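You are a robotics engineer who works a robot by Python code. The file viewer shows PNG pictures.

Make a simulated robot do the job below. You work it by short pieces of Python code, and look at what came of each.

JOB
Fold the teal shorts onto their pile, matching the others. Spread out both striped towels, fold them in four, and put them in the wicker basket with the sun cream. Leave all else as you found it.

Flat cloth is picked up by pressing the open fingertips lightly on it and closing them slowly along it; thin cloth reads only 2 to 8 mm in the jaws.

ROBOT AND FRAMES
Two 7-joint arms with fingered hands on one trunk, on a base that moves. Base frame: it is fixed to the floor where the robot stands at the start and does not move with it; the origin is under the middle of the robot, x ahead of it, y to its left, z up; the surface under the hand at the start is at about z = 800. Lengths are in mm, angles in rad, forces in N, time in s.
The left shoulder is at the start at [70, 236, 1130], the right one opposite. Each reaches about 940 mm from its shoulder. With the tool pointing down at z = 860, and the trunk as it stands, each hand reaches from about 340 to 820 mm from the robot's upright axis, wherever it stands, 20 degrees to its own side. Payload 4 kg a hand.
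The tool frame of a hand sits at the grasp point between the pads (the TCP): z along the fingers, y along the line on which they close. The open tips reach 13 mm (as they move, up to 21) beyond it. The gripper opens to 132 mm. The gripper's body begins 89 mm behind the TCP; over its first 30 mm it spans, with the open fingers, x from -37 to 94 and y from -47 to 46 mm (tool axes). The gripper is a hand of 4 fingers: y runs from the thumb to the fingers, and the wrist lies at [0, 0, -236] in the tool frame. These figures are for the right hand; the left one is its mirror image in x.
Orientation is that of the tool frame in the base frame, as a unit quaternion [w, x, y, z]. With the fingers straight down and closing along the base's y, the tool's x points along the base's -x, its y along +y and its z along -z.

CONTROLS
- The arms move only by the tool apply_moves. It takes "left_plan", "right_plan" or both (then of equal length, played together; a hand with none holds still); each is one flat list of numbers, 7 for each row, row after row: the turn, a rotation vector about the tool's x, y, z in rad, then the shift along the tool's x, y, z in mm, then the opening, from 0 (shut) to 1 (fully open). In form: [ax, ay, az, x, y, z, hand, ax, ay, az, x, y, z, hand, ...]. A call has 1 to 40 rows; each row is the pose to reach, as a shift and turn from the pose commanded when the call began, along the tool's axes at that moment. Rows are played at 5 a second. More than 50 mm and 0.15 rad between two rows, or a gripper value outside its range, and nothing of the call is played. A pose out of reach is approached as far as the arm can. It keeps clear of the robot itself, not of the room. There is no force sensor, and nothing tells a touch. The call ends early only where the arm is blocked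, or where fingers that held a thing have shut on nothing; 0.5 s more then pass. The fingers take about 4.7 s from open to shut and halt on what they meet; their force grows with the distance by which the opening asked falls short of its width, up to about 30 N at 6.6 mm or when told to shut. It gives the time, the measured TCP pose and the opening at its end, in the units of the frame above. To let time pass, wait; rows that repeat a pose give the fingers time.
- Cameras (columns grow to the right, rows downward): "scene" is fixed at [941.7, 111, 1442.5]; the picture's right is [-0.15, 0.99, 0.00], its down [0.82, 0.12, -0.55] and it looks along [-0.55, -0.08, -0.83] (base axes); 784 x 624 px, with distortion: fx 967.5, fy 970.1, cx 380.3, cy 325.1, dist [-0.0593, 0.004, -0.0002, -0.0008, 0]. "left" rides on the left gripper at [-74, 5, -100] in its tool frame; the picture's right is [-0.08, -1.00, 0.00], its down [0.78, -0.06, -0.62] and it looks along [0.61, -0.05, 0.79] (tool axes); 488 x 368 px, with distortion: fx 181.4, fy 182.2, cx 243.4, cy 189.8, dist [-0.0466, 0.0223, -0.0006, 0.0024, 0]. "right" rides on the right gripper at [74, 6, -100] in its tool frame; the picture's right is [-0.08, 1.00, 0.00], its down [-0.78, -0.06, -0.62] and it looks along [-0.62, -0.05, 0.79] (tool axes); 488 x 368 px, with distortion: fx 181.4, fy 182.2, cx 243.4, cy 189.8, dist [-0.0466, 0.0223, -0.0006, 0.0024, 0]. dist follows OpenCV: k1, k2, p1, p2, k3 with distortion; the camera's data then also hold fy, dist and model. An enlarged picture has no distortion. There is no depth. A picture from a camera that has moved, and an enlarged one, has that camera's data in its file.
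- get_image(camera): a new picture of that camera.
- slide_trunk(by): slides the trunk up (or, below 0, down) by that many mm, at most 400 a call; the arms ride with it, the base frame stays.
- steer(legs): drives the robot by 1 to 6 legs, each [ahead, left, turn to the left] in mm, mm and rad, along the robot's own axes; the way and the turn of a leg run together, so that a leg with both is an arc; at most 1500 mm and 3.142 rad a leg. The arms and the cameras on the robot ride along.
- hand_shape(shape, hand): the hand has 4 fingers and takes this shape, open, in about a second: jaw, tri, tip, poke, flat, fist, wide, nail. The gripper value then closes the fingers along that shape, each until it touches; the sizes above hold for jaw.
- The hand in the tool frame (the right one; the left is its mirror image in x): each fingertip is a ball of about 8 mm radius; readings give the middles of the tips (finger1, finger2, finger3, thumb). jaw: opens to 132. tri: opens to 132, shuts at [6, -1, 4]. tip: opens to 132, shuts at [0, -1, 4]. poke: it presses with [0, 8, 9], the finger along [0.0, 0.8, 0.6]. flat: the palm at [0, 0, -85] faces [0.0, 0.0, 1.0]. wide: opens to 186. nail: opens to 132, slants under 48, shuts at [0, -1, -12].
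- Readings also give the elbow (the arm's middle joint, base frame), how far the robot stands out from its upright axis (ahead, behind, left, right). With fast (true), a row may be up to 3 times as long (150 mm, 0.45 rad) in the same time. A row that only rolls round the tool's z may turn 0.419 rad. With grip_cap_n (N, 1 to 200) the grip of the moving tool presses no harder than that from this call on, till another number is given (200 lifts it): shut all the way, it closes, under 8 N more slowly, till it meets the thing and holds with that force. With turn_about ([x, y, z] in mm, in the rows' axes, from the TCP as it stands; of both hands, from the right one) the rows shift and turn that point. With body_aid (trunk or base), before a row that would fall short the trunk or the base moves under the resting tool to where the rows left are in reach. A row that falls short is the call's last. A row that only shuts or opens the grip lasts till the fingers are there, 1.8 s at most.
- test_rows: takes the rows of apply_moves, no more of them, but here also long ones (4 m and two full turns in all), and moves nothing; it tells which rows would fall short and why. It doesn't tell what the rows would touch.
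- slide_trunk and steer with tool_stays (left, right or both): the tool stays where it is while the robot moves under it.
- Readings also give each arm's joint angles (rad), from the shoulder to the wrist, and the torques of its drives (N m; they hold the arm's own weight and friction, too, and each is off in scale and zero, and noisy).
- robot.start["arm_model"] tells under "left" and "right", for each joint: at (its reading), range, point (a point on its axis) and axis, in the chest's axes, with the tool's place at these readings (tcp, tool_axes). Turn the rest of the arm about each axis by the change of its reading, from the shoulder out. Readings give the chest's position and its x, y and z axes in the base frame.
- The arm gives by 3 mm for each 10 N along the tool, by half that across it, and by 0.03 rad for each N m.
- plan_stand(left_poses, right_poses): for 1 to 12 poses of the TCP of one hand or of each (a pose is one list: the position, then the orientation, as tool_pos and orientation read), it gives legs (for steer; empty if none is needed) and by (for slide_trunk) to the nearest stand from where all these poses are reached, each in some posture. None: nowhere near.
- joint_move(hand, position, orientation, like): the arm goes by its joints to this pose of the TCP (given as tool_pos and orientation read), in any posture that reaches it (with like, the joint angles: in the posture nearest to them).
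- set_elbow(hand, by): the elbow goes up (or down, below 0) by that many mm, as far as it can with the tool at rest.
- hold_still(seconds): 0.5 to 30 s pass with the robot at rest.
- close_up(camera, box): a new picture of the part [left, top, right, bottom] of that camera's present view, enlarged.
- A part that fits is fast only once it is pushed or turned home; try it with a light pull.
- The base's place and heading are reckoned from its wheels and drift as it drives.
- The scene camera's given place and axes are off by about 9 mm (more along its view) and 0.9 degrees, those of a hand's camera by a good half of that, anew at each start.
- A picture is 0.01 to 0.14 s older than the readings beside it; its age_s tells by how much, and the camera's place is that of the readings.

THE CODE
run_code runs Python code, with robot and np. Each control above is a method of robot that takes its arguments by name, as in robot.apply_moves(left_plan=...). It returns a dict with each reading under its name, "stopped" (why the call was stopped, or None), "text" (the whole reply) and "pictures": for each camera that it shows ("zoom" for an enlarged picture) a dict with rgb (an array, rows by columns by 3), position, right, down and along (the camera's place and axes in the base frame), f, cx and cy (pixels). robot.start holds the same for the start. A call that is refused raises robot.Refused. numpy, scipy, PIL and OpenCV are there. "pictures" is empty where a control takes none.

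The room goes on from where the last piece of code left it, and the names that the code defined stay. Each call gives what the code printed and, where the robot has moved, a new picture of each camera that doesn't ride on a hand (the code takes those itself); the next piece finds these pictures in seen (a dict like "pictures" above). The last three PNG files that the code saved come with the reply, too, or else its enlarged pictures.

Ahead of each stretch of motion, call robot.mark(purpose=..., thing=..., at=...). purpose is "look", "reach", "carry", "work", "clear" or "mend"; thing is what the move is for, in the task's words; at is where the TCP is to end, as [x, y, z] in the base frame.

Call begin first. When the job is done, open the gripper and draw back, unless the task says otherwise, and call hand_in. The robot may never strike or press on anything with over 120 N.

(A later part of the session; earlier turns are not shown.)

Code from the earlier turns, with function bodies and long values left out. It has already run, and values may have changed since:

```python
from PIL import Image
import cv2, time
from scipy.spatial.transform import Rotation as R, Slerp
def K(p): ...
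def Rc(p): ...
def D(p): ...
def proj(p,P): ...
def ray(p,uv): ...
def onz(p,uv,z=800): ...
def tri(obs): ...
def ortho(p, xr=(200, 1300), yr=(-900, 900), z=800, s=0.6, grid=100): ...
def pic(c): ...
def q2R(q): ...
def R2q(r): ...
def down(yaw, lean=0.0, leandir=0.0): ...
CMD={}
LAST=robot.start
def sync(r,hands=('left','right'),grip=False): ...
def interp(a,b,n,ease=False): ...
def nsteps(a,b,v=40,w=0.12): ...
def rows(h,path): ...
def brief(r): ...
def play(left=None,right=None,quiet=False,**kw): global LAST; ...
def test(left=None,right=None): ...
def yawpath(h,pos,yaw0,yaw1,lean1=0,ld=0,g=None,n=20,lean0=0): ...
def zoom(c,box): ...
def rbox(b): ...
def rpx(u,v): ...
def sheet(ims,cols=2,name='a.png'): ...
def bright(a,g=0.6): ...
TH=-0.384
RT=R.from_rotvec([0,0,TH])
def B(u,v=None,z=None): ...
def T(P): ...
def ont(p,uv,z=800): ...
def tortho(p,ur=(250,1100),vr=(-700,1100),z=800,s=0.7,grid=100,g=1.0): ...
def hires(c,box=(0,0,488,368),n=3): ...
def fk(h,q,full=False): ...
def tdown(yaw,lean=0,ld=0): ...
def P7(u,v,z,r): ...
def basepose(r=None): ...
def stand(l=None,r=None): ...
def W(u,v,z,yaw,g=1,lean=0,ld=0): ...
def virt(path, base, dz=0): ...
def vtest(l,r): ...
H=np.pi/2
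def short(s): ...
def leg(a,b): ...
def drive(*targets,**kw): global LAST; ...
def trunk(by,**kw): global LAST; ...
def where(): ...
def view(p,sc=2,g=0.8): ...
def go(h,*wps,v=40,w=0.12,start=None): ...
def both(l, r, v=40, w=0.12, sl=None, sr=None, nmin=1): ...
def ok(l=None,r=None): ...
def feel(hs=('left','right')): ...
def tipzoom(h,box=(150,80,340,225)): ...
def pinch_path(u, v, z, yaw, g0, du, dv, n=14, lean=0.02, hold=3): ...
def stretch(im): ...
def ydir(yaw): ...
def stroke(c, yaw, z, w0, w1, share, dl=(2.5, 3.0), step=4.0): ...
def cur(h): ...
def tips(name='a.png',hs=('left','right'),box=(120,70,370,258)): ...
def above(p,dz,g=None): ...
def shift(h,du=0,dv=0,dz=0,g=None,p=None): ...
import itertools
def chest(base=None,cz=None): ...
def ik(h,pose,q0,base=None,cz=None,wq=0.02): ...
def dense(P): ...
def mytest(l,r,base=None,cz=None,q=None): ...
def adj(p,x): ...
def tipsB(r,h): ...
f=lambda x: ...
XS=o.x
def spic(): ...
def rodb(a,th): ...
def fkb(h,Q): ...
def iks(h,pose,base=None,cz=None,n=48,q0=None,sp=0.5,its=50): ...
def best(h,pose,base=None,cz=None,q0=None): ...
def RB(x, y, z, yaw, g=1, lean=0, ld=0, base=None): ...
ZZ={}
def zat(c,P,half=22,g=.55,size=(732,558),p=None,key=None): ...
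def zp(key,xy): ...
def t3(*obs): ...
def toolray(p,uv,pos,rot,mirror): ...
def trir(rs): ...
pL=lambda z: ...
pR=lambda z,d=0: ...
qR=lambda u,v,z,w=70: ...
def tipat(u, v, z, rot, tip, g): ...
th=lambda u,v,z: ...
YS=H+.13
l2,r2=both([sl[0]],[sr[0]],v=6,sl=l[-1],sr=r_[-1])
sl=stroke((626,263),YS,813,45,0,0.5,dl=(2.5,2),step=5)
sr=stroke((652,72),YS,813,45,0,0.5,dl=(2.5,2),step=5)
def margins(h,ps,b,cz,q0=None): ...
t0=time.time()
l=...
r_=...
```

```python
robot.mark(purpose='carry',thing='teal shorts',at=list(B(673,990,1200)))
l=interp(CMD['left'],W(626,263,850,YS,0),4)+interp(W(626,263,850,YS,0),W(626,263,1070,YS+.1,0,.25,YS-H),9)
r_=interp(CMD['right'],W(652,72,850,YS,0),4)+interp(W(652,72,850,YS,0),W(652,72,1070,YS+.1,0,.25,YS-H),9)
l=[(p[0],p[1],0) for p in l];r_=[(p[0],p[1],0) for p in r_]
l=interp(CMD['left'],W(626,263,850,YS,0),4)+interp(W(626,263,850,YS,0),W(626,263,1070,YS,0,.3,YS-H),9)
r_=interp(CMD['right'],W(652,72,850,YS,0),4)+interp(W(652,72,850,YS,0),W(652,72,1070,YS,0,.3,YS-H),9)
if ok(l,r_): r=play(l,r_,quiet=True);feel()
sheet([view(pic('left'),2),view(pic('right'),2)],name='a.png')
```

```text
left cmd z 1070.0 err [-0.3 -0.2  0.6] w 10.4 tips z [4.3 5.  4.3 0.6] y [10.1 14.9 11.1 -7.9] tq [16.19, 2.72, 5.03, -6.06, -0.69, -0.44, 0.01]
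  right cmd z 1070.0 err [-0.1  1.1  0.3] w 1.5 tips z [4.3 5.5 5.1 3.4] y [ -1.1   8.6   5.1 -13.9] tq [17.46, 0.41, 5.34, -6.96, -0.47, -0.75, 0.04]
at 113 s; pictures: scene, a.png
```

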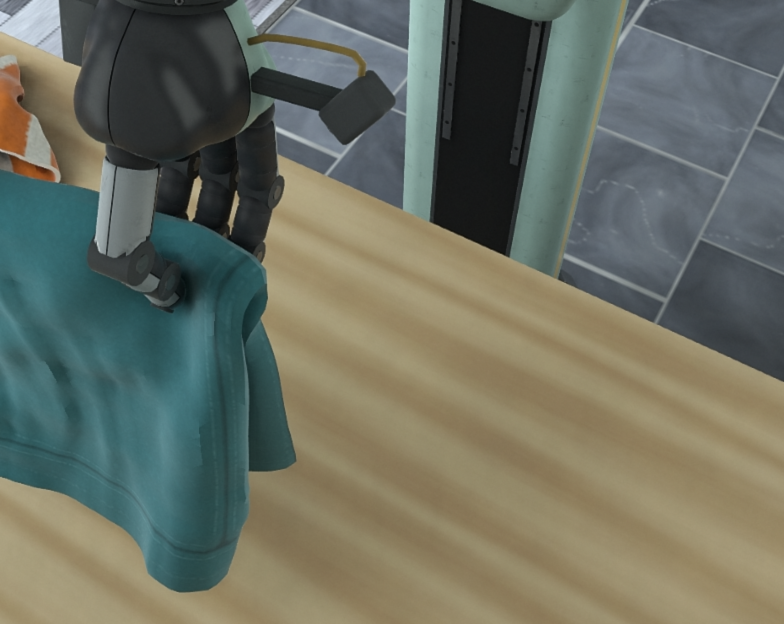

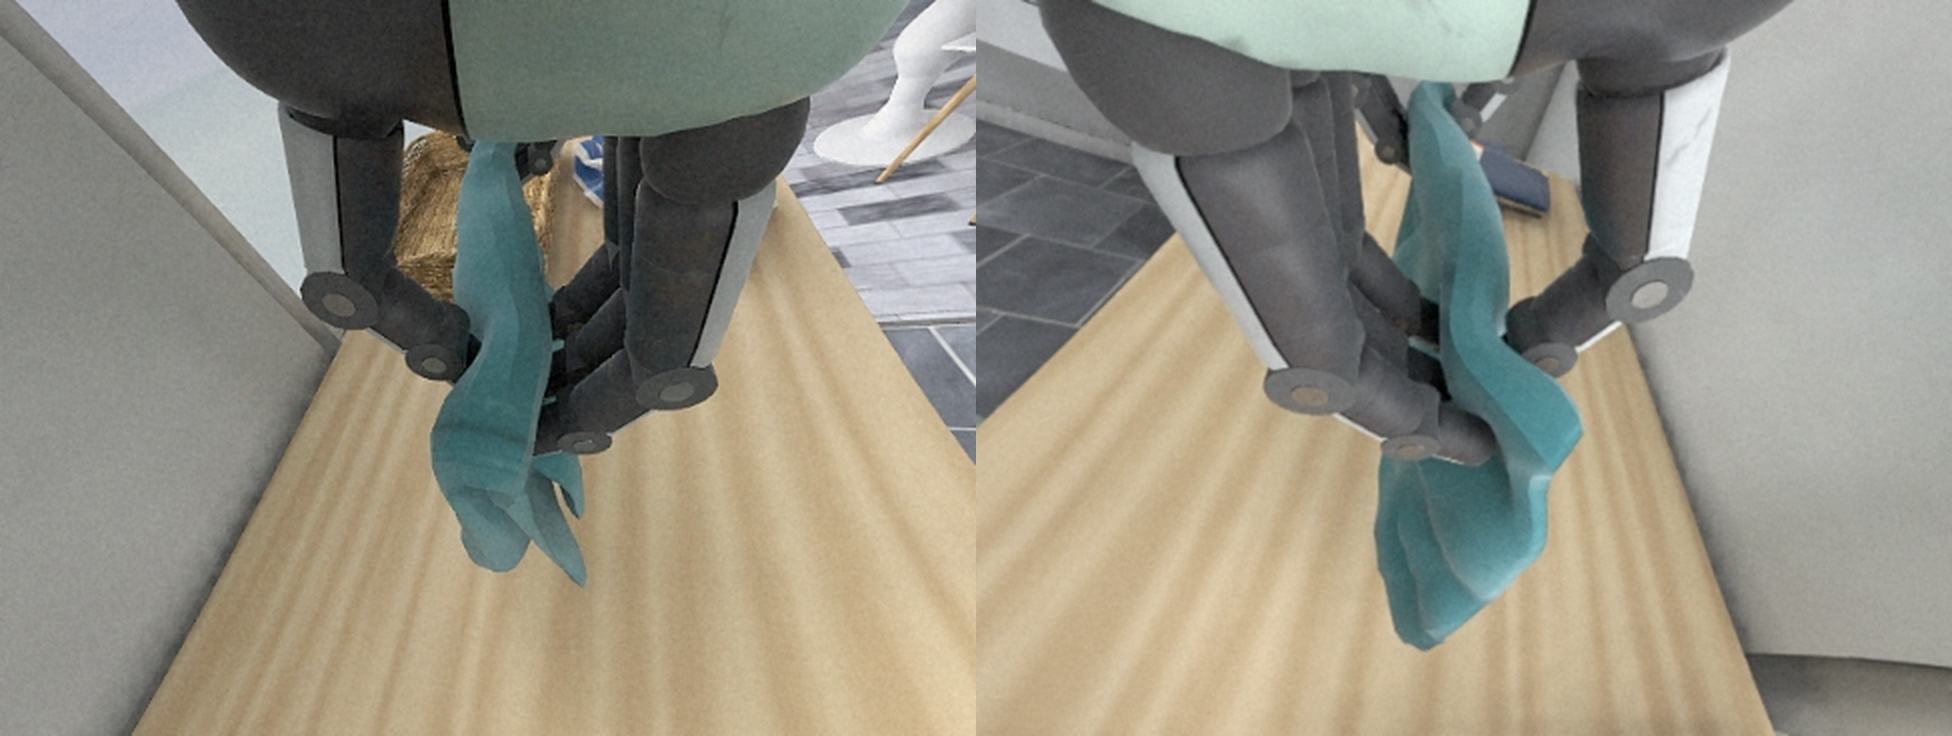

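```python
TH0=-0.384; OFF=np.zeros(3)
def B(u,v=None,z=None):
    P=np.array(u if v is None else [u,v,z],float); return RT.apply(P)+OFF
def Bv(u,v,z): return RT.apply(np.array([u,v,z],float))
def T(P): return RT.inv().apply(np.array(P,float)-OFF)
def Tv(P): return RT.inv().apply(np.array(P,float))
def shift(h,du=0,dv=0,dz=0,g=None,p=None):
    p=p or CMD[h]; return (p[0]+Bv(du,dv,dz),p[1],p[2] if g is None else g)
def feel(hs=('left','right')):
    for h in hs:
        f=np.array(LAST[h+'_fingertips']);e=Tv(np.array(LAST[h+'_tool_pos'])-CMD[h][0])
        print(f"  {h} at {np.round(T(CMD[h][0]),1)} err {np.round(e,1)} w {LAST[h+'_width']} tips z {f[:,2]} y {f[:,1]} tq56 {LAST[h+'_joint torques'][4:6]}")
def where():
    for h in ('left','right'):
        o=q2R(LAST[h+'_orientation'])
        print(h,np.round(T(LAST[h+'_tool_pos']),1),'w',LAST[h+'_width'],'z axis',np.round(Tv(o.apply([0,0,1])),2),'y axis',np.round(Tv(o.apply([0,1,0])),2))
def sfix(p):
    q=adj(p,XS); Rr=R.from_rotvec([0,0,TH-TH0]); q['position']=Rr.apply(q['position'])+OFF
    for k in ('right','down','along'): q[k]=Rr.apply(q[k])
    return q
def spic(): return sfix(pic('scene'))
def zat(c,P,half=22,g=.55,size=(732,558),p=None,key=None):
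    p=p or (spic() if c=='scene' else pic(c)); u,v=proj(p,B(*P))[0]; w,h=(784,624) if c=='scene' else (488,368)
    hw=half*size[0]/size[1]
    box=[np.clip(u-hw,0,w-2*hw),np.clip(v-half,0,h-2*half)];box+=[box[0]+2*hw,box[1]+2*half]
    z=zoom(c,box)
    if c=='scene': z=sfix(z)
    im=Image.fromarray(bright(z['rgb'],g)); ZZ[key or c]=(z,c!='scene',size)
    return (im if c=='scene' else im.rotate(180)).resize(size,Image.LANCZOS)
def reframe(c,d,dl):
    # a point now measured at table coords c truly lies at c+d; measured directions are to be turned by dl
    global TH,RT,OFF
    P=B(c[0],c[1],0); TH=TH-dl; RT=R.from_rotvec([0,0,TH]); OFF=P-RT.apply([c[0]+d[0],c[1]+d[1],0]); print('TH',round(TH,4),'OFF',np.round(OFF,1),'base',np.round(basepose(),3))
L16=pic('left');R16=pic('right');S16=spic()
print('front',ont(L16,[rpx(790,190),rpx(975,462)]).tolist(),ont(R16,[rpx(1195-976,238),rpx(2,413)]).tolist())
print('back',ont(L16,[rpx(345,335),rpx(135,735)]).tolist(),ont(R16,[rpx(1630-976,325),rpx(1772-976,735)]).tolist())
tl=T(tipsB(LAST,'left'));print(np.round(tl,1))
print('thumb in scene',ont(S16,(172,293),tl[3,2]),'front edge',ont(S16,[(330,176),(780,380)]))
zat('scene',tl[3],60).save('a.png')
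```

```text
front [[347.9, -240.3, 800.0], [330.2, 162.9, 800.0]] [[342.5, 404.3, 800.0], [316.9, 131.2, 800.0]]
back [[1029.5, -0.2, 800.0], [1010.7, 482.6, 800.0]] [[1035.4, 477.4, 800.0], [1036.6, -42.6, 800.0]]
[[ 614.5  284.4 1063.6]
 [ 613.2  260.6 1061.4]
 [ 619.5  238.5 1063.1]
 [ 633.4  263.7 1072.4]]
thumb in scene [[ 638.8  246.2 1072.4]] front edge [[322.6 128.6 800. ]
 [325.2 553.9 800. ]]
at 117 s; pictures: a.png
```

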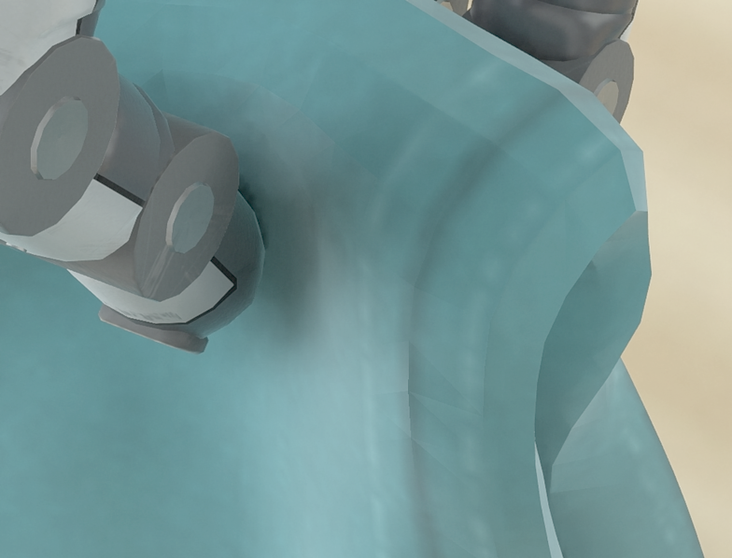

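```python
def robray(p,uv,b,THx=None):
    o=T(p['position']);d=Tv(ray(p,uv)[0]);c,s=np.cos(-b[2]),np.sin(-b[2]);M=np.array([[c,-s],[s,c]])
    return M@(o[:2]-b[:2]),M@d[:2]/np.linalg.norm(d[:2])
reframe((633,264),(4,-17),-0.03)
S16=spic();b=basepose()
def x2(a,b_):
    t=np.linalg.solve(np.c_[a[1],-b_[1]],b_[0]-a[0]);return np.round(a[0]+a[1]*t[0])
print('panel edges',x2(robray(S16,(432,220),b),robray(S16,(228,125),np.array([0.8,-187.5,.898]))),x2(robray(S16,(510,253),b),robray(S16,(301,155),np.array([0.8,-187.5,.898]))))
print('panel edges',x2(robray(S16,(348,180),np.array([-3,-2,.386])),robray(S16,(228,125),np.array([0.8,-187.5,.898]))),x2(robray(S16,(425,215),np.array([-3,-2,.386])),robray(S16,(301,155),np.array([0.8,-187.5,.898]))))
trunk(150); where()
```

```text
TH -0.354 OFF [ 2.7 -3.2  0. ] base [9.99000e+01 1.63611e+02 3.40000e-02]
panel edges [-55. -57.] [-66.  57.]
panel edges [-44. -58.] [-78.  60.]
chest [156.8, 113.7, 1278.6] None
left [ 631.6  246.4 1218.1] w 10.0 z axis [ 0.29  0.03 -0.96] y axis [-0.95 -0.1  -0.3 ]
right [ 651.5   56.4 1218.8] w 1.5 z axis [ 0.29  0.03 -0.96] y axis [-0.95 -0.1  -0.29]
at 120 s; pictures: scene
```

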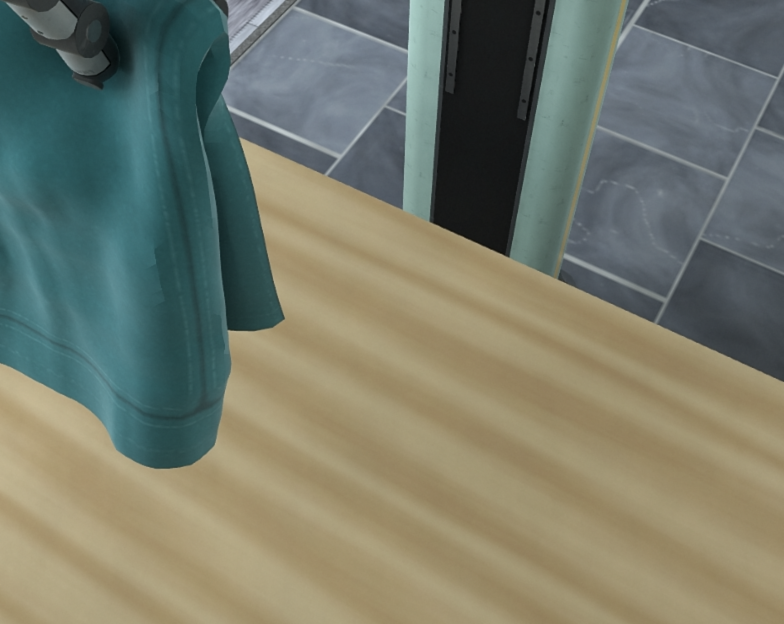

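```python
robot.mark(purpose='carry',thing='teal shorts',at=list(B(673,975,1120)))
r=drive((270,590,0.55)); where()
def pairpath(c0,a0,z0,c1,a1,z1,half,n,ll,rl,g=(0,0)):
    # both hands about their middle; a: azimuth in which the thumbs point; ll, rl: leans (start,end) toward a
    L=[];Rr=[]
    for i in range(1,n+1):
        t=i/n;c=np.array(c0)+(np.array(c1)-np.array(c0))*t;a=a0+(a1-a0)*t;z=z0+(z1-z0)*t;e=np.array([-np.sin(a),np.cos(a)])*half
        L.append(W(*(c+e),z,a+H,g[0],ll[0]+(ll[1]-ll[0])*t,a));Rr.append(W(*(c-e),z,a+H,g[1],rl[0]+(rl[1]-rl[0])*t,a))
    return L,Rr
pl_,pr_=cur('left'),cur('right');c0=(pl_+pr_)[:2]/2;dd=(pl_-pr_)[:2];a0=np.arctan2(dd[1],dd[0])-H;half=np.linalg.norm(dd)/2;print(c0,a0,half)
l,r_=pairpath(c0,a0,1218,(768,970),H,1190,half,11,(.3,.4),(.3,.5))
l2,r2=pairpath((768,970),H,1190,(768,980),H,1110,half,3,(.4,.4),(.5,.5))
print(mytest((l+l2)[::2],(r_+r2)[::2])[0])
if not r['stopped'] and ok(l+l2,r_+r2): r=play(l+l2,r_+r2,quiet=True);feel()
L17=pic('left');R17=pic('right')
sheet([view(L17,2),view(R17,2)],name='a.png')
hl=hires('left',(60,0,428,250),n=3);hr=hires('right',(60,0,428,250),n=3)
sheet([tortho(x,ur=(560,1000),vr=(600,1100),z=830,s=1.5,grid=50,g=.5) for x in ([L17]+hl,[R17]+hr)],cols=2,name='b.png')
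```

```text
base [2.71340e+02 5.89658e+02 5.57000e-01] stopped None
left [ 689.2  929.  1218.4] w 10.0 z axis [ 0.24  0.18 -0.95] y axis [-0.77 -0.56 -0.3 ]
right [ 802.   774.8 1218.6] w 1.5 z axis [ 0.24  0.17 -0.96] y axis [-0.77 -0.56 -0.29]
[745.60019871 851.87072508] 0.631364743779482 95.49997382198596
[  0.   0. 163. 457.]
  left at [ 672.5  980.  1110. ] err [ 1.3 -0.1  0. ] w 9.4 tips z [4.3 5.  4.3 0.6] y [10.1 14.9 11.1 -7.9] tq56 [-1.2, 0.43]
  right at [ 863.5  980.  1110. ] err [-0.1 -0.1 -1.1] w 1.5 tips z [3.7 5.5 5.1 3.4] y [ -2.2   8.6   5.1 -13.9] tq56 [0.84, -1.31]
at 128 s; pictures: scene, a.png, b.png
```

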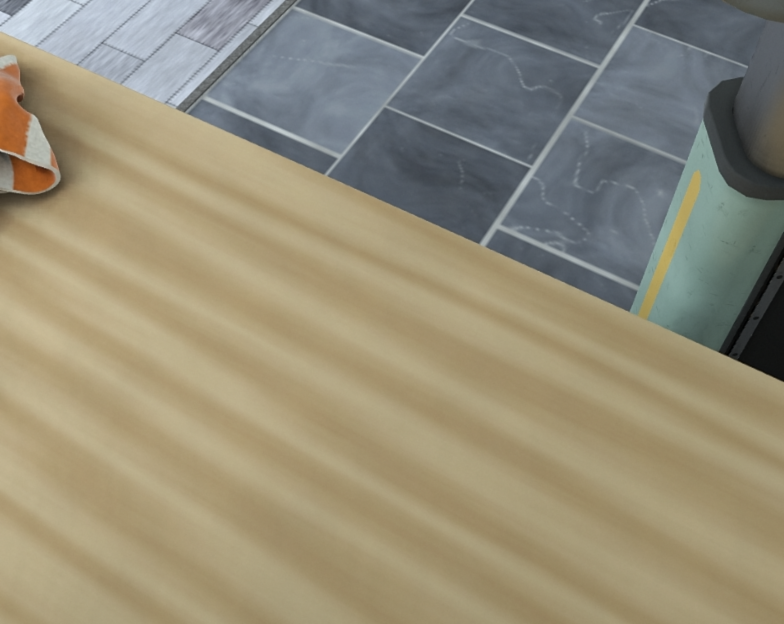

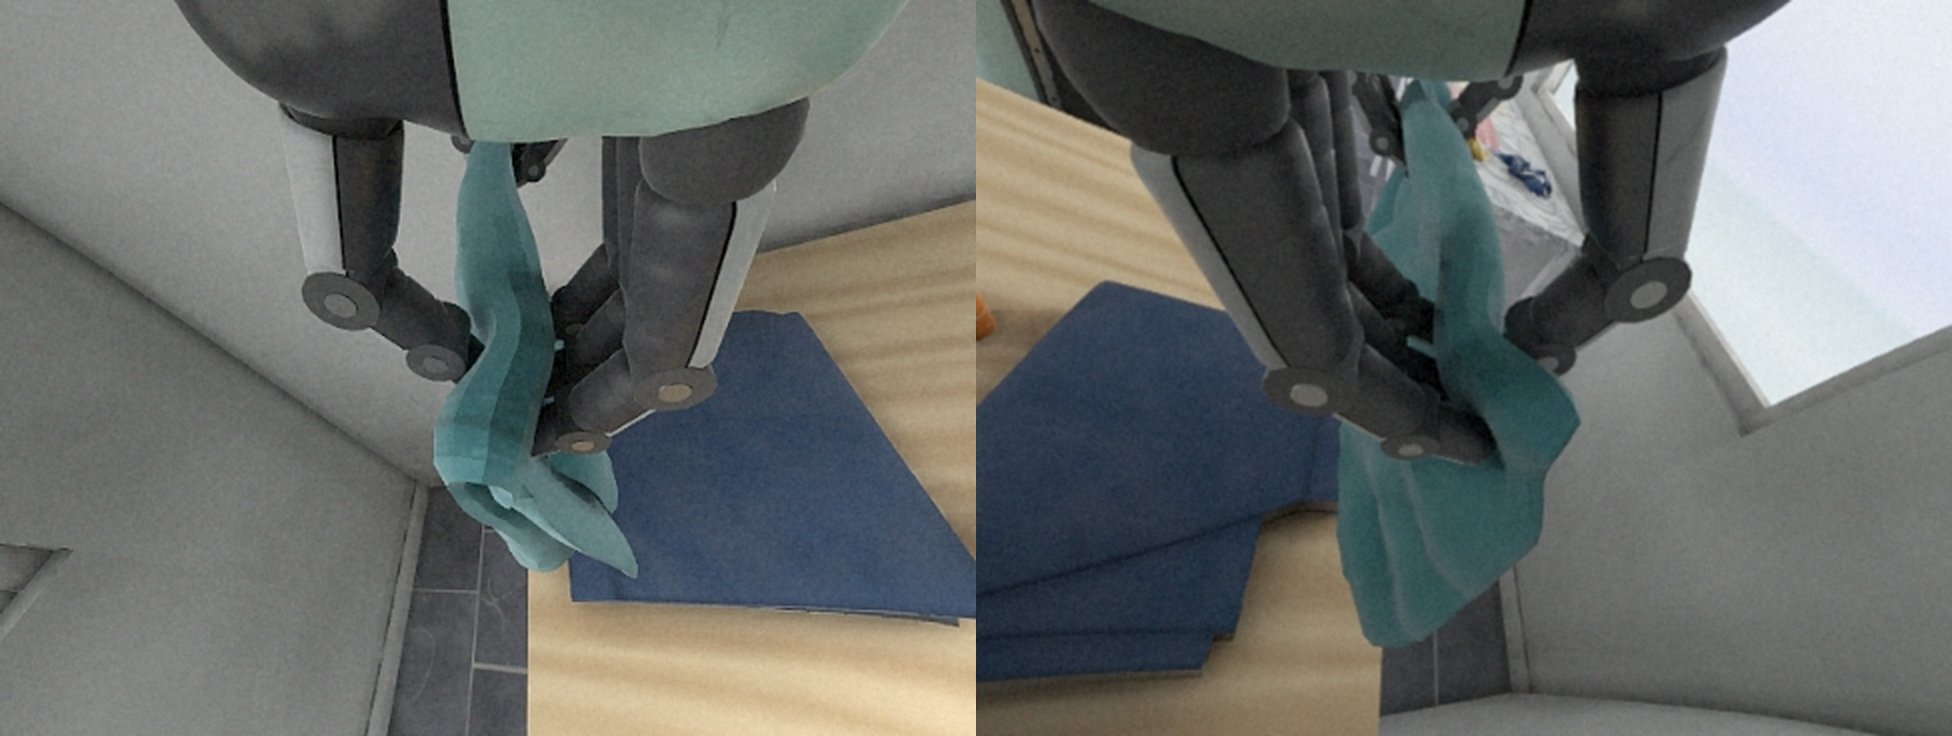

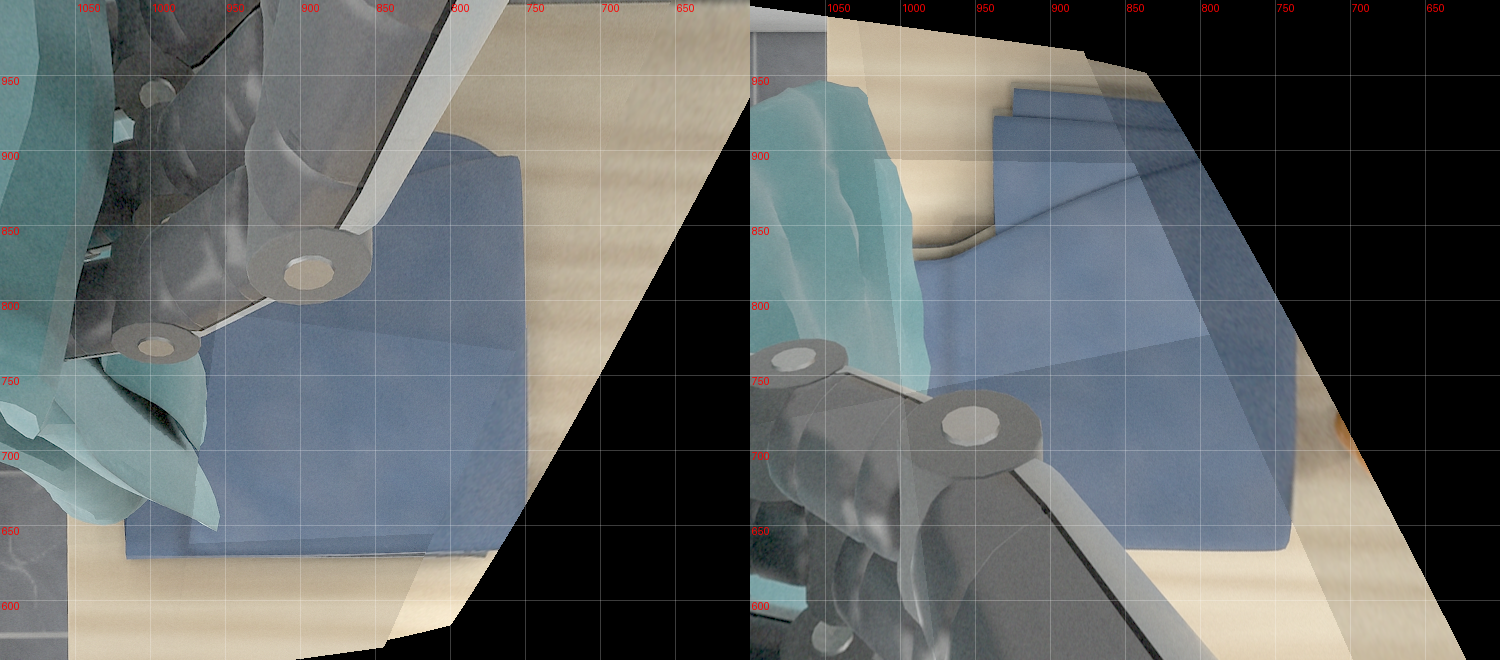

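```python
print(LAST['time'])
def lay(v,z,ll,rl,g=(0,0),u=766): return W(u-half,v,z,np.pi,g[0],ll,H),W(u+half,v,z,np.pi,g[1],rl,H)
wp=[lay(1000,1055,.42,.52),lay(982,1008,.42,.52),lay(835,897,.35,.52)]
l,r_=both([w[0] for w in wp],[w[1] for w in wp],v=17)
robot.mark(purpose='carry',thing='teal shorts',at=list(B(670,797,868)))
print(mytest(l[::2],r_[::2])[0])
if ok(l,r_): r=play(l,r_,quiet=True);feel()
L18=pic('left');R18=pic('right')
sheet([view(L18,2),view(R18,2)],name='a.png')
print('tube',ont(L18,rpx(900,560)))
hl=hires('left',(0,0,488,250),n=3);hr=hires('right',(0,0,488,250),n=3)
sheet([tortho(x,ur=(560,1000),vr=(600,1100),z=835,s=1.5,grid=50,g=.5) for x in ([L18]+hl,[R18]+hr)],cols=2,name='b.png')
```

```text
126.6
[  0.   0. 173. 428.]
  left at [670.5 835.  897. ] err [2.  0.  1.2] w 9.4 tips z [4.3 5.  4.3 0.6] y [10.1 14.9 11.1 -7.9] tq56 [-0.83, 1.11]
  right at [861.5 835.  897. ] err [-1.  -1.8 -0.7] w 1.5 tips z [3.7 5.5 5.1 3.4] y [ -2.2   8.6   5.1 -13.9] tq56 [1.28, -1.49]
tube [[630.9 706.7 800. ]]
at 133 s; pictures: scene, a.png, b.png
```

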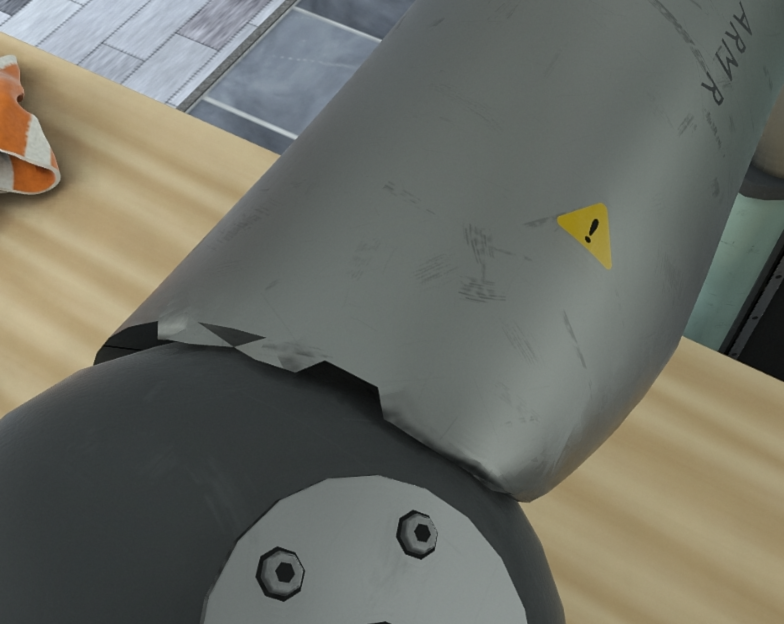

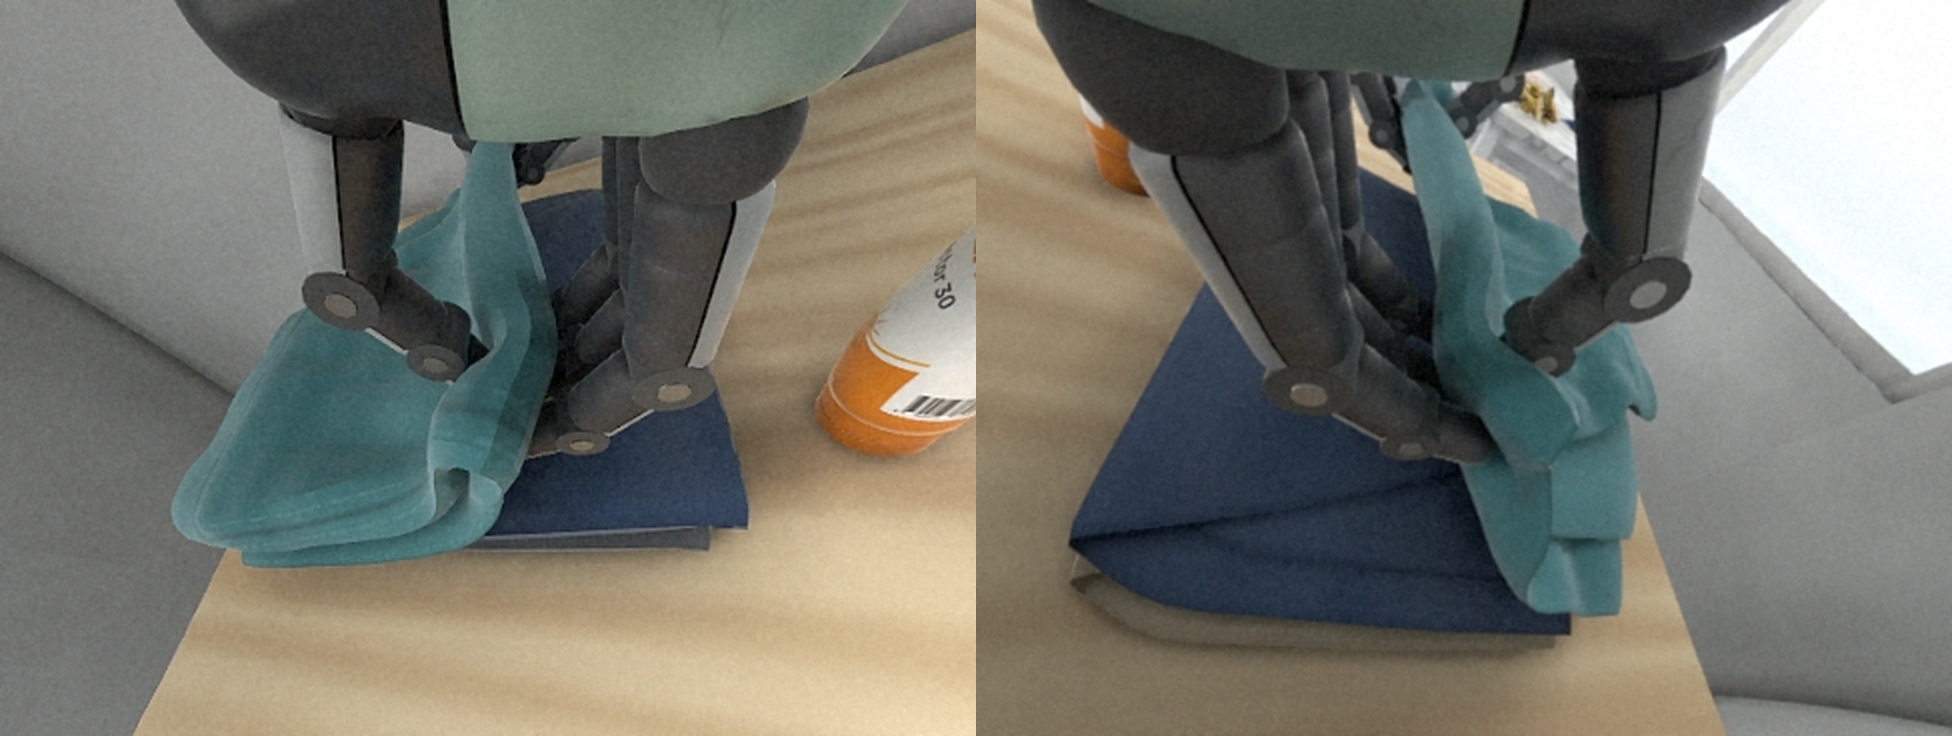

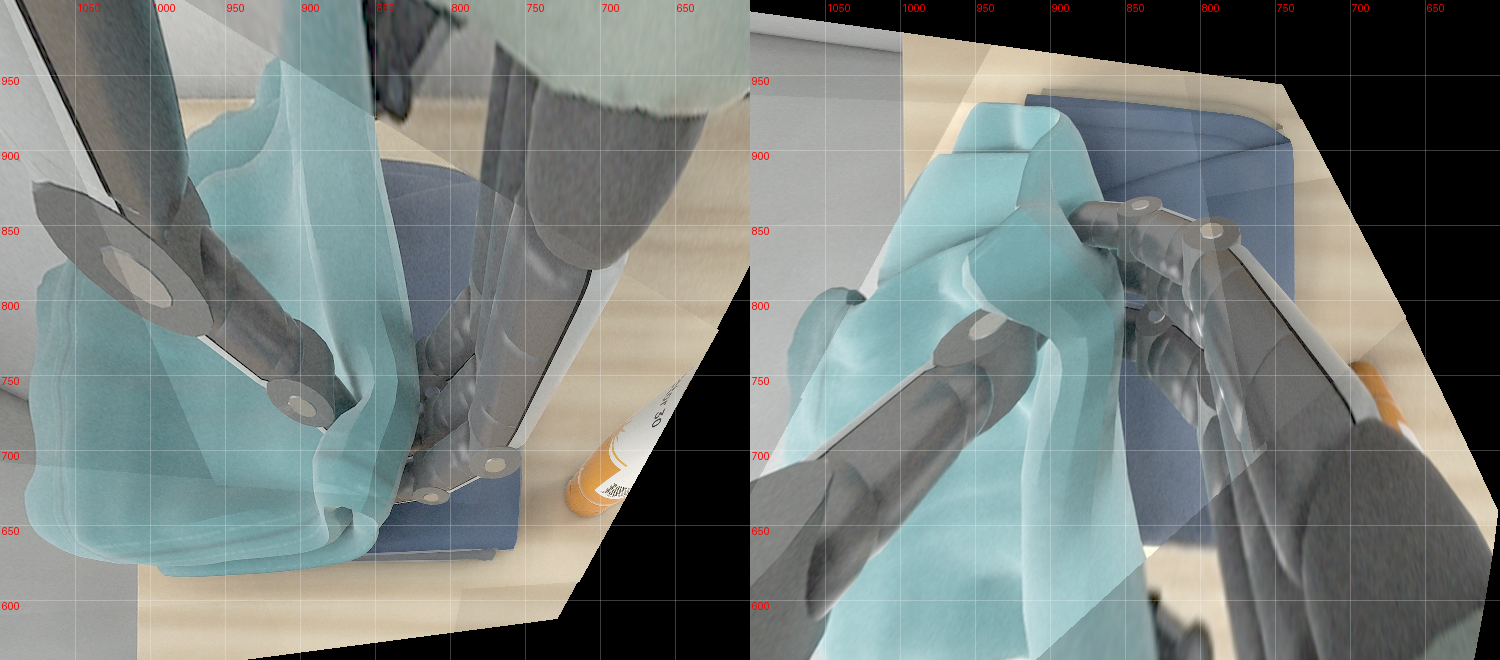

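```python
wp=[lay(794,869,.18,.62)]
l,r_=both([w[0] for w in wp],[w[1] for w in wp],v=12)
if ok(l,r_): r=play(l,r_,quiet=True);feel()
L19=pic('left');R19=pic('right')
sheet([view(L19,2),view(R19,2)],name='a.png')
sheet([tortho(x,ur=(560,1000),vr=(600,1100),z=840,s=1.5,grid=50,g=.5) for x in (L19,R19)],cols=2,name='b.png')
```

```text
left at [670.5 794.  869. ] err [1.9 0.7 0.8] w 9.2 tips z [4.3 5.8 4.3 0.6] y [10.1 15.4 11.1 -7.9] tq56 [-0.13, 1.24]
  right at [861.5 794.  869. ] err [-1.8 -1.8 -0.6] w 1.5 tips z [3.7 5.5 5.1 3.4] y [ -2.2   8.6   5.1 -13.9] tq56 [1.51, -1.34]
at 134 s; pictures: scene, a.png, b.png
```

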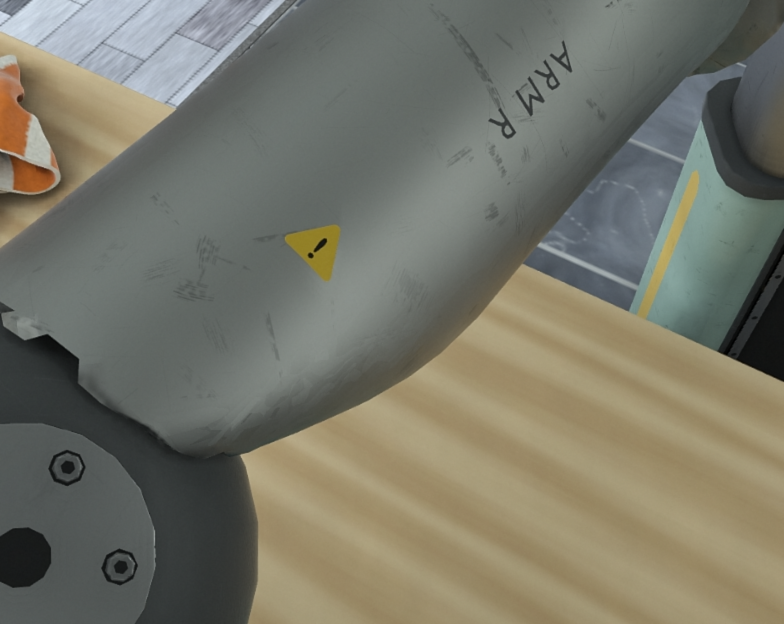

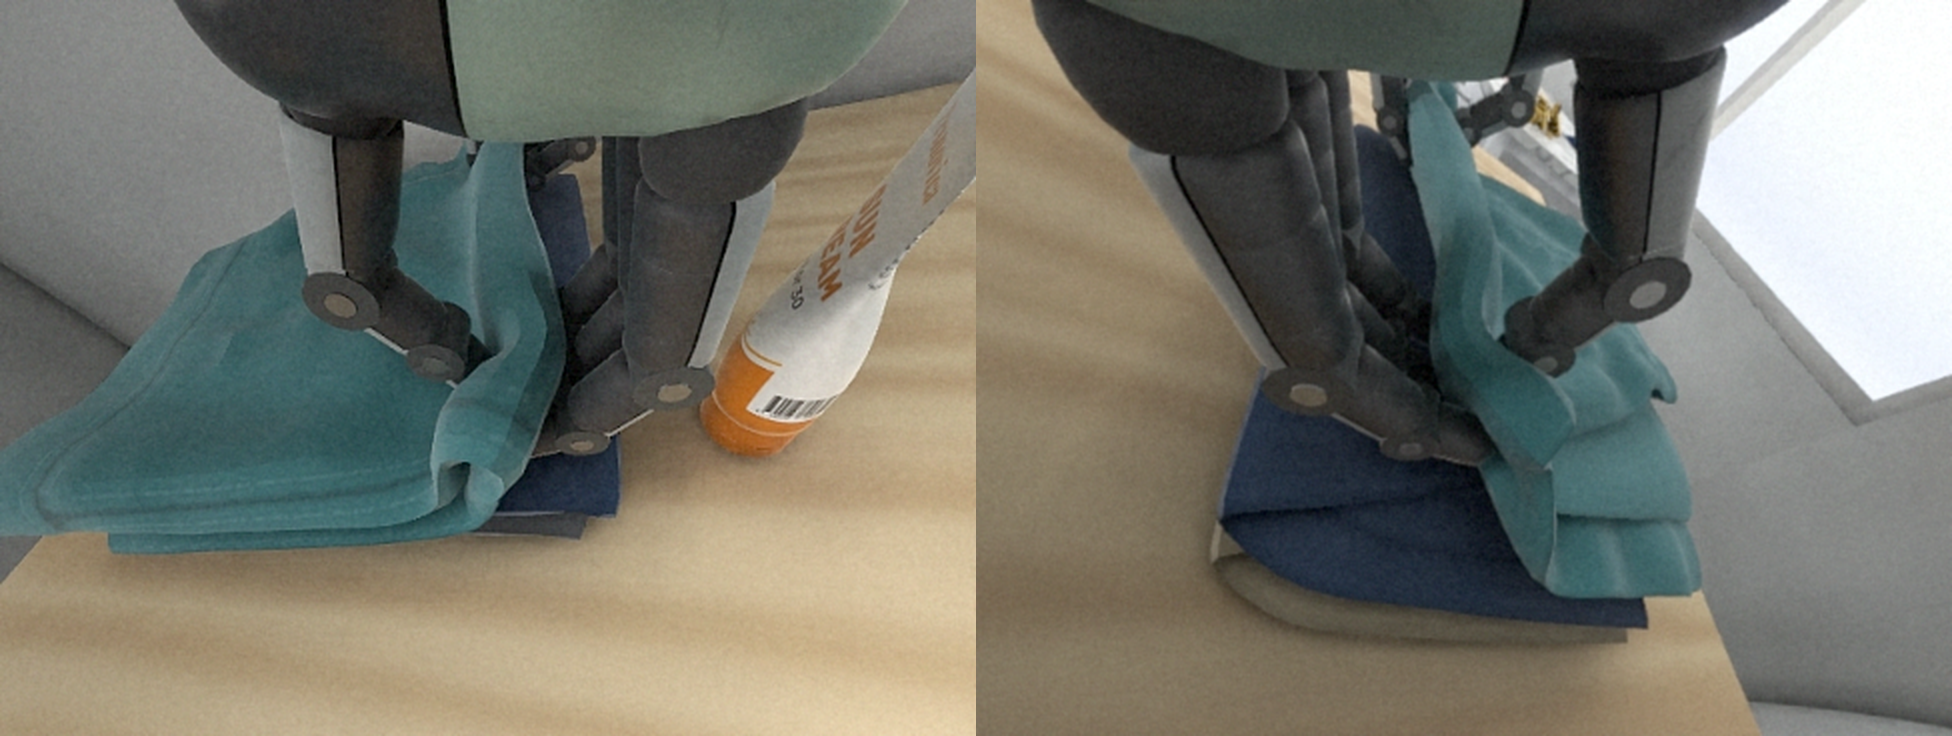

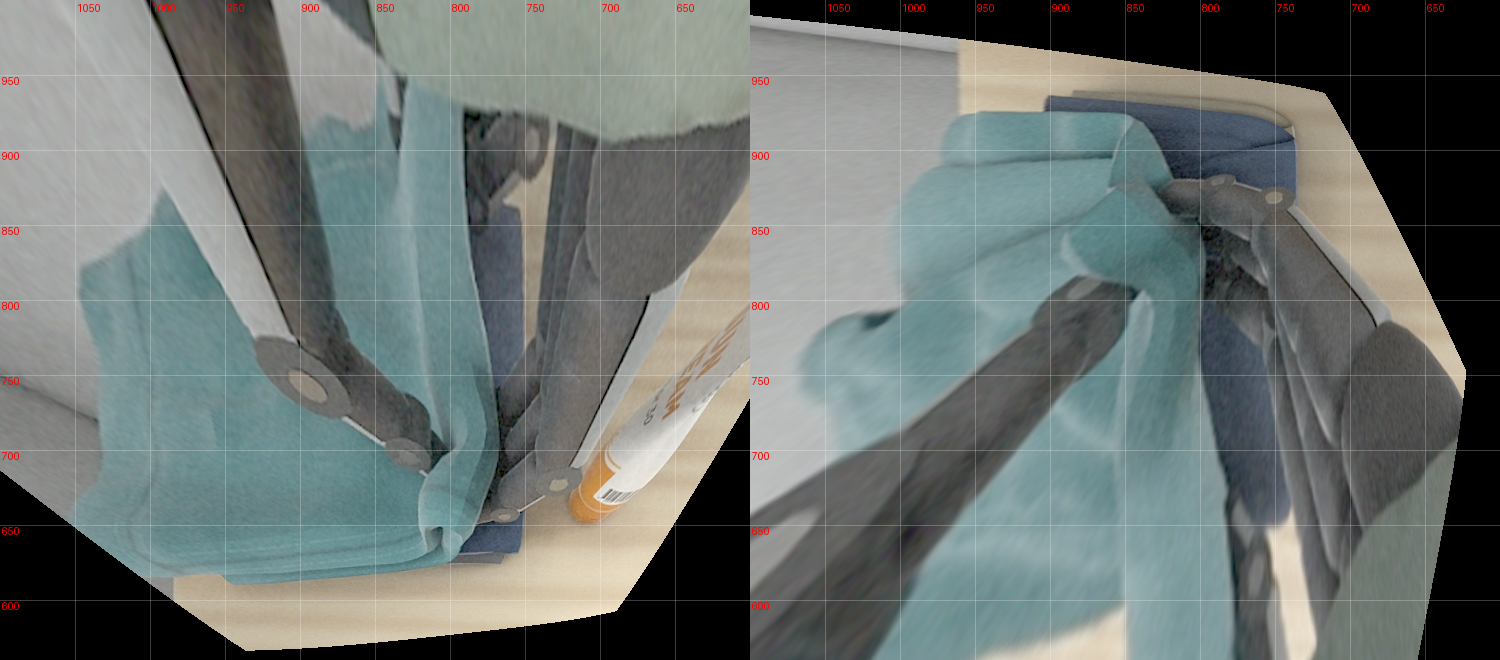

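```python
robot.mark(purpose='clear',thing='teal shorts',at=list(B(665,800,1020)))
a=W(670,794,872,np.pi,56/132,.08,H)
l=interp(CMD['left'],a,11)
l=[(p[0],p[1],max(p[2],(14+4.5*i)/132)) for i,p in enumerate(l)]
l=[(p[0],p[1],min(p[2],56/132)) for p in l]
if ok(l): r=play(l,None,quiet=True);feel()
sheet([view(pic('left'),2),view(pic('right'),2)],name='a.png')
```

```text
left at [670. 794. 872.] err [-0.3  0.1  0.7] w 54.6 tips z [5.6 6.3 6.2 4.8] y [ 36.3  36.7  35.4 -37.2] tq56 [-0.06, -0.01]
  right at [861.5 794.  869. ] err [ 0.3 -1.1  0.5] w 1.5 tips z [3.7 5.5 4.6 3.4] y [ -2.2   8.6   4.2 -13.9] tq56 [1.24, -0.18]
at 138 s; pictures: scene, a.png
```

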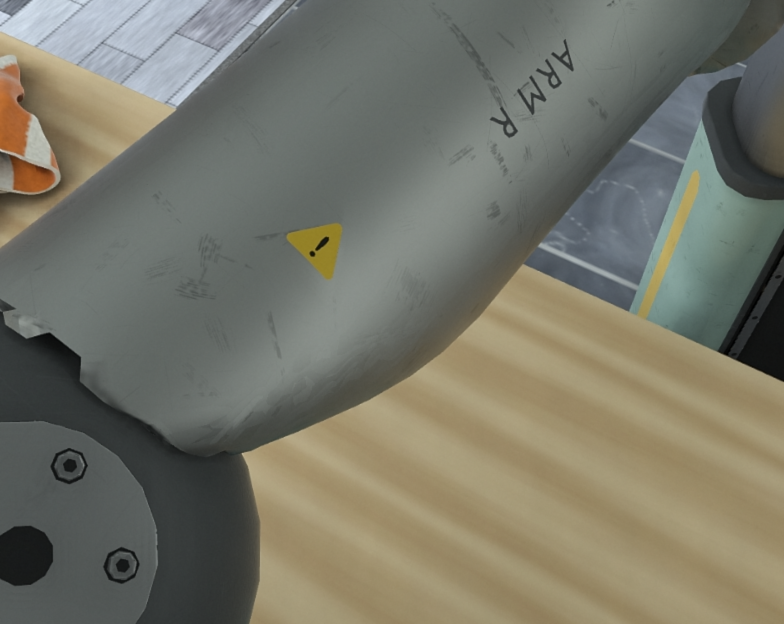

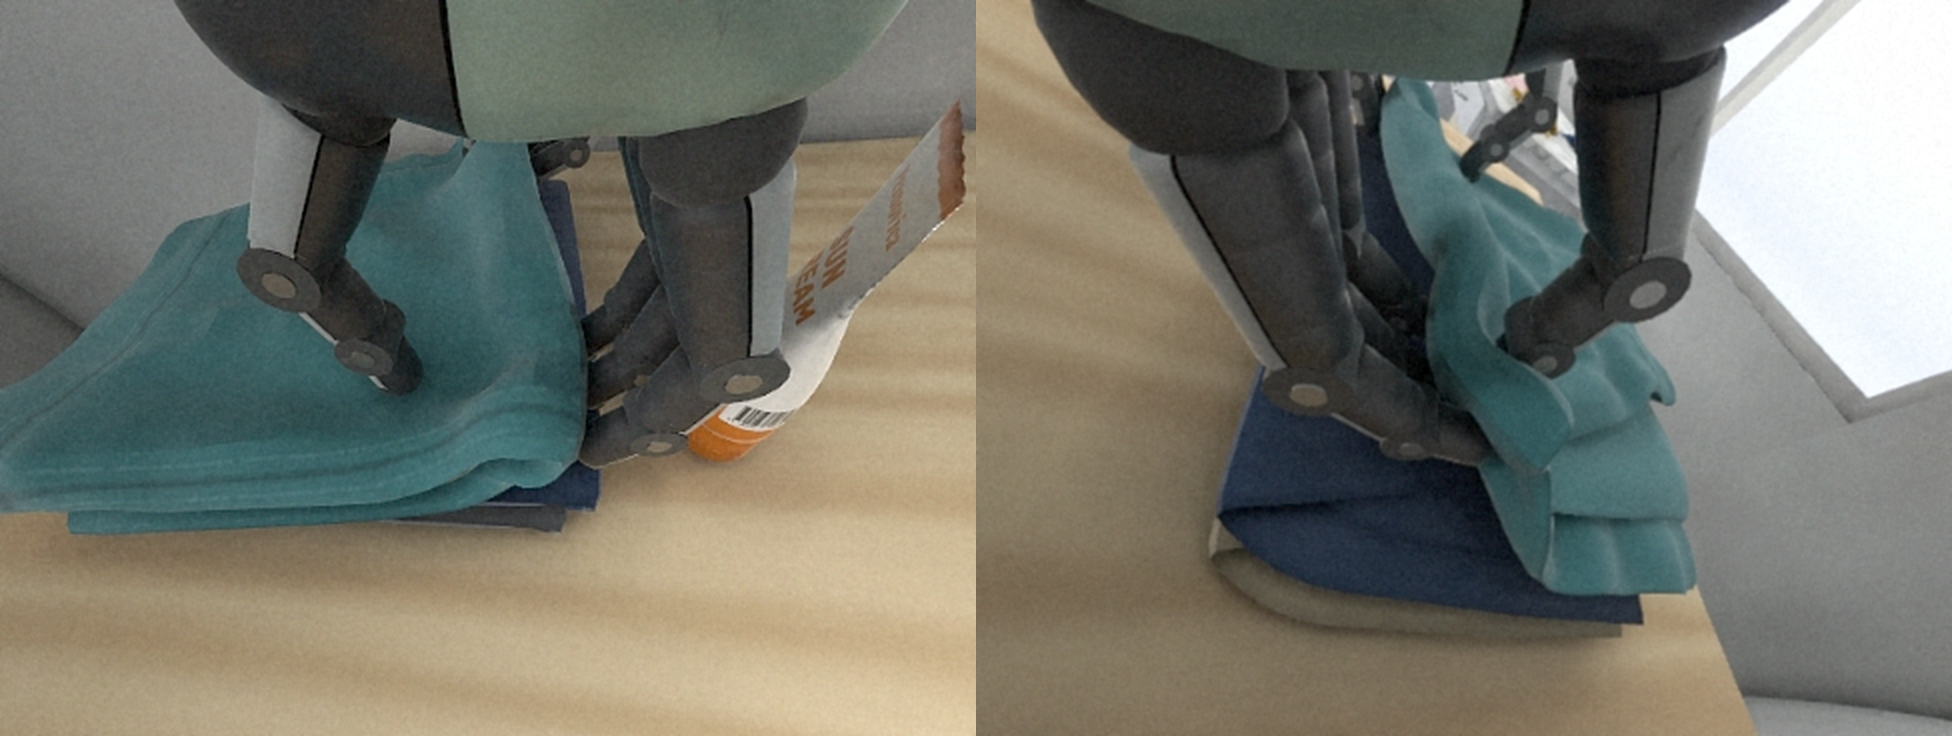

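```python
l=go('left',W(650,792,873,np.pi,62/132,.05,H),W(580,795,880,np.pi,66/132,.03,H),W(545,820,960,np.pi,80/132,0,H),v=15)[:7]
l+=go('left',W(560,830,1080,np.pi,100/132,0.1,0),start=l[-1],v=35)
r_=interp(CMD['right'],W(861,786,868,np.pi,0,.9,H),5)
r_+=[(r_[-1][0],r_[-1][1],w/132) for w in (8,14,20,26)]
r_+=go('right',W(861,735,878,np.pi,40/132,.9,H),W(855,700,950,np.pi,55/132,.7,H),start=r_[-1],v=16)
n=max(len(l),len(r_));l+= [l[-1]]*(n-len(l));r_+=[r_[-1]]*(n-len(r_))
print(mytest(l[::2],r_[::2])[0])
if ok(l,r_): r=play(l,r_,quiet=True);feel()
L20=pic('left');R20=pic('right')
sheet([view(L20,2),view(R20,2)],name='a.png')
hl=hires('left',(60,0,428,280),n=3)
tortho([L20]+hl,ur=(560,1000),vr=(600,1100),z=845,s=1.8,grid=50,g=.5).save('b.png')
```

```text
[  0.   0. 205. 350.]
  left at [ 560.  830. 1080.] err [-1.  -0.4  1. ] w 100.0 tips z [6.  5.8 4.4 4.2] y [ 58.2  58.1  58.1 -60. ] tq56 [0.12, -0.08]
  right at [855. 700. 950.] err [ 0.1 -0.7  0.4] w 53.7 tips z [5.3 6.4 4.9 3.7] y [ 35.   35.   34.9 -36. ] tq56 [1.39, 0.06]
at 142 s; pictures: scene, a.png, b.png
```

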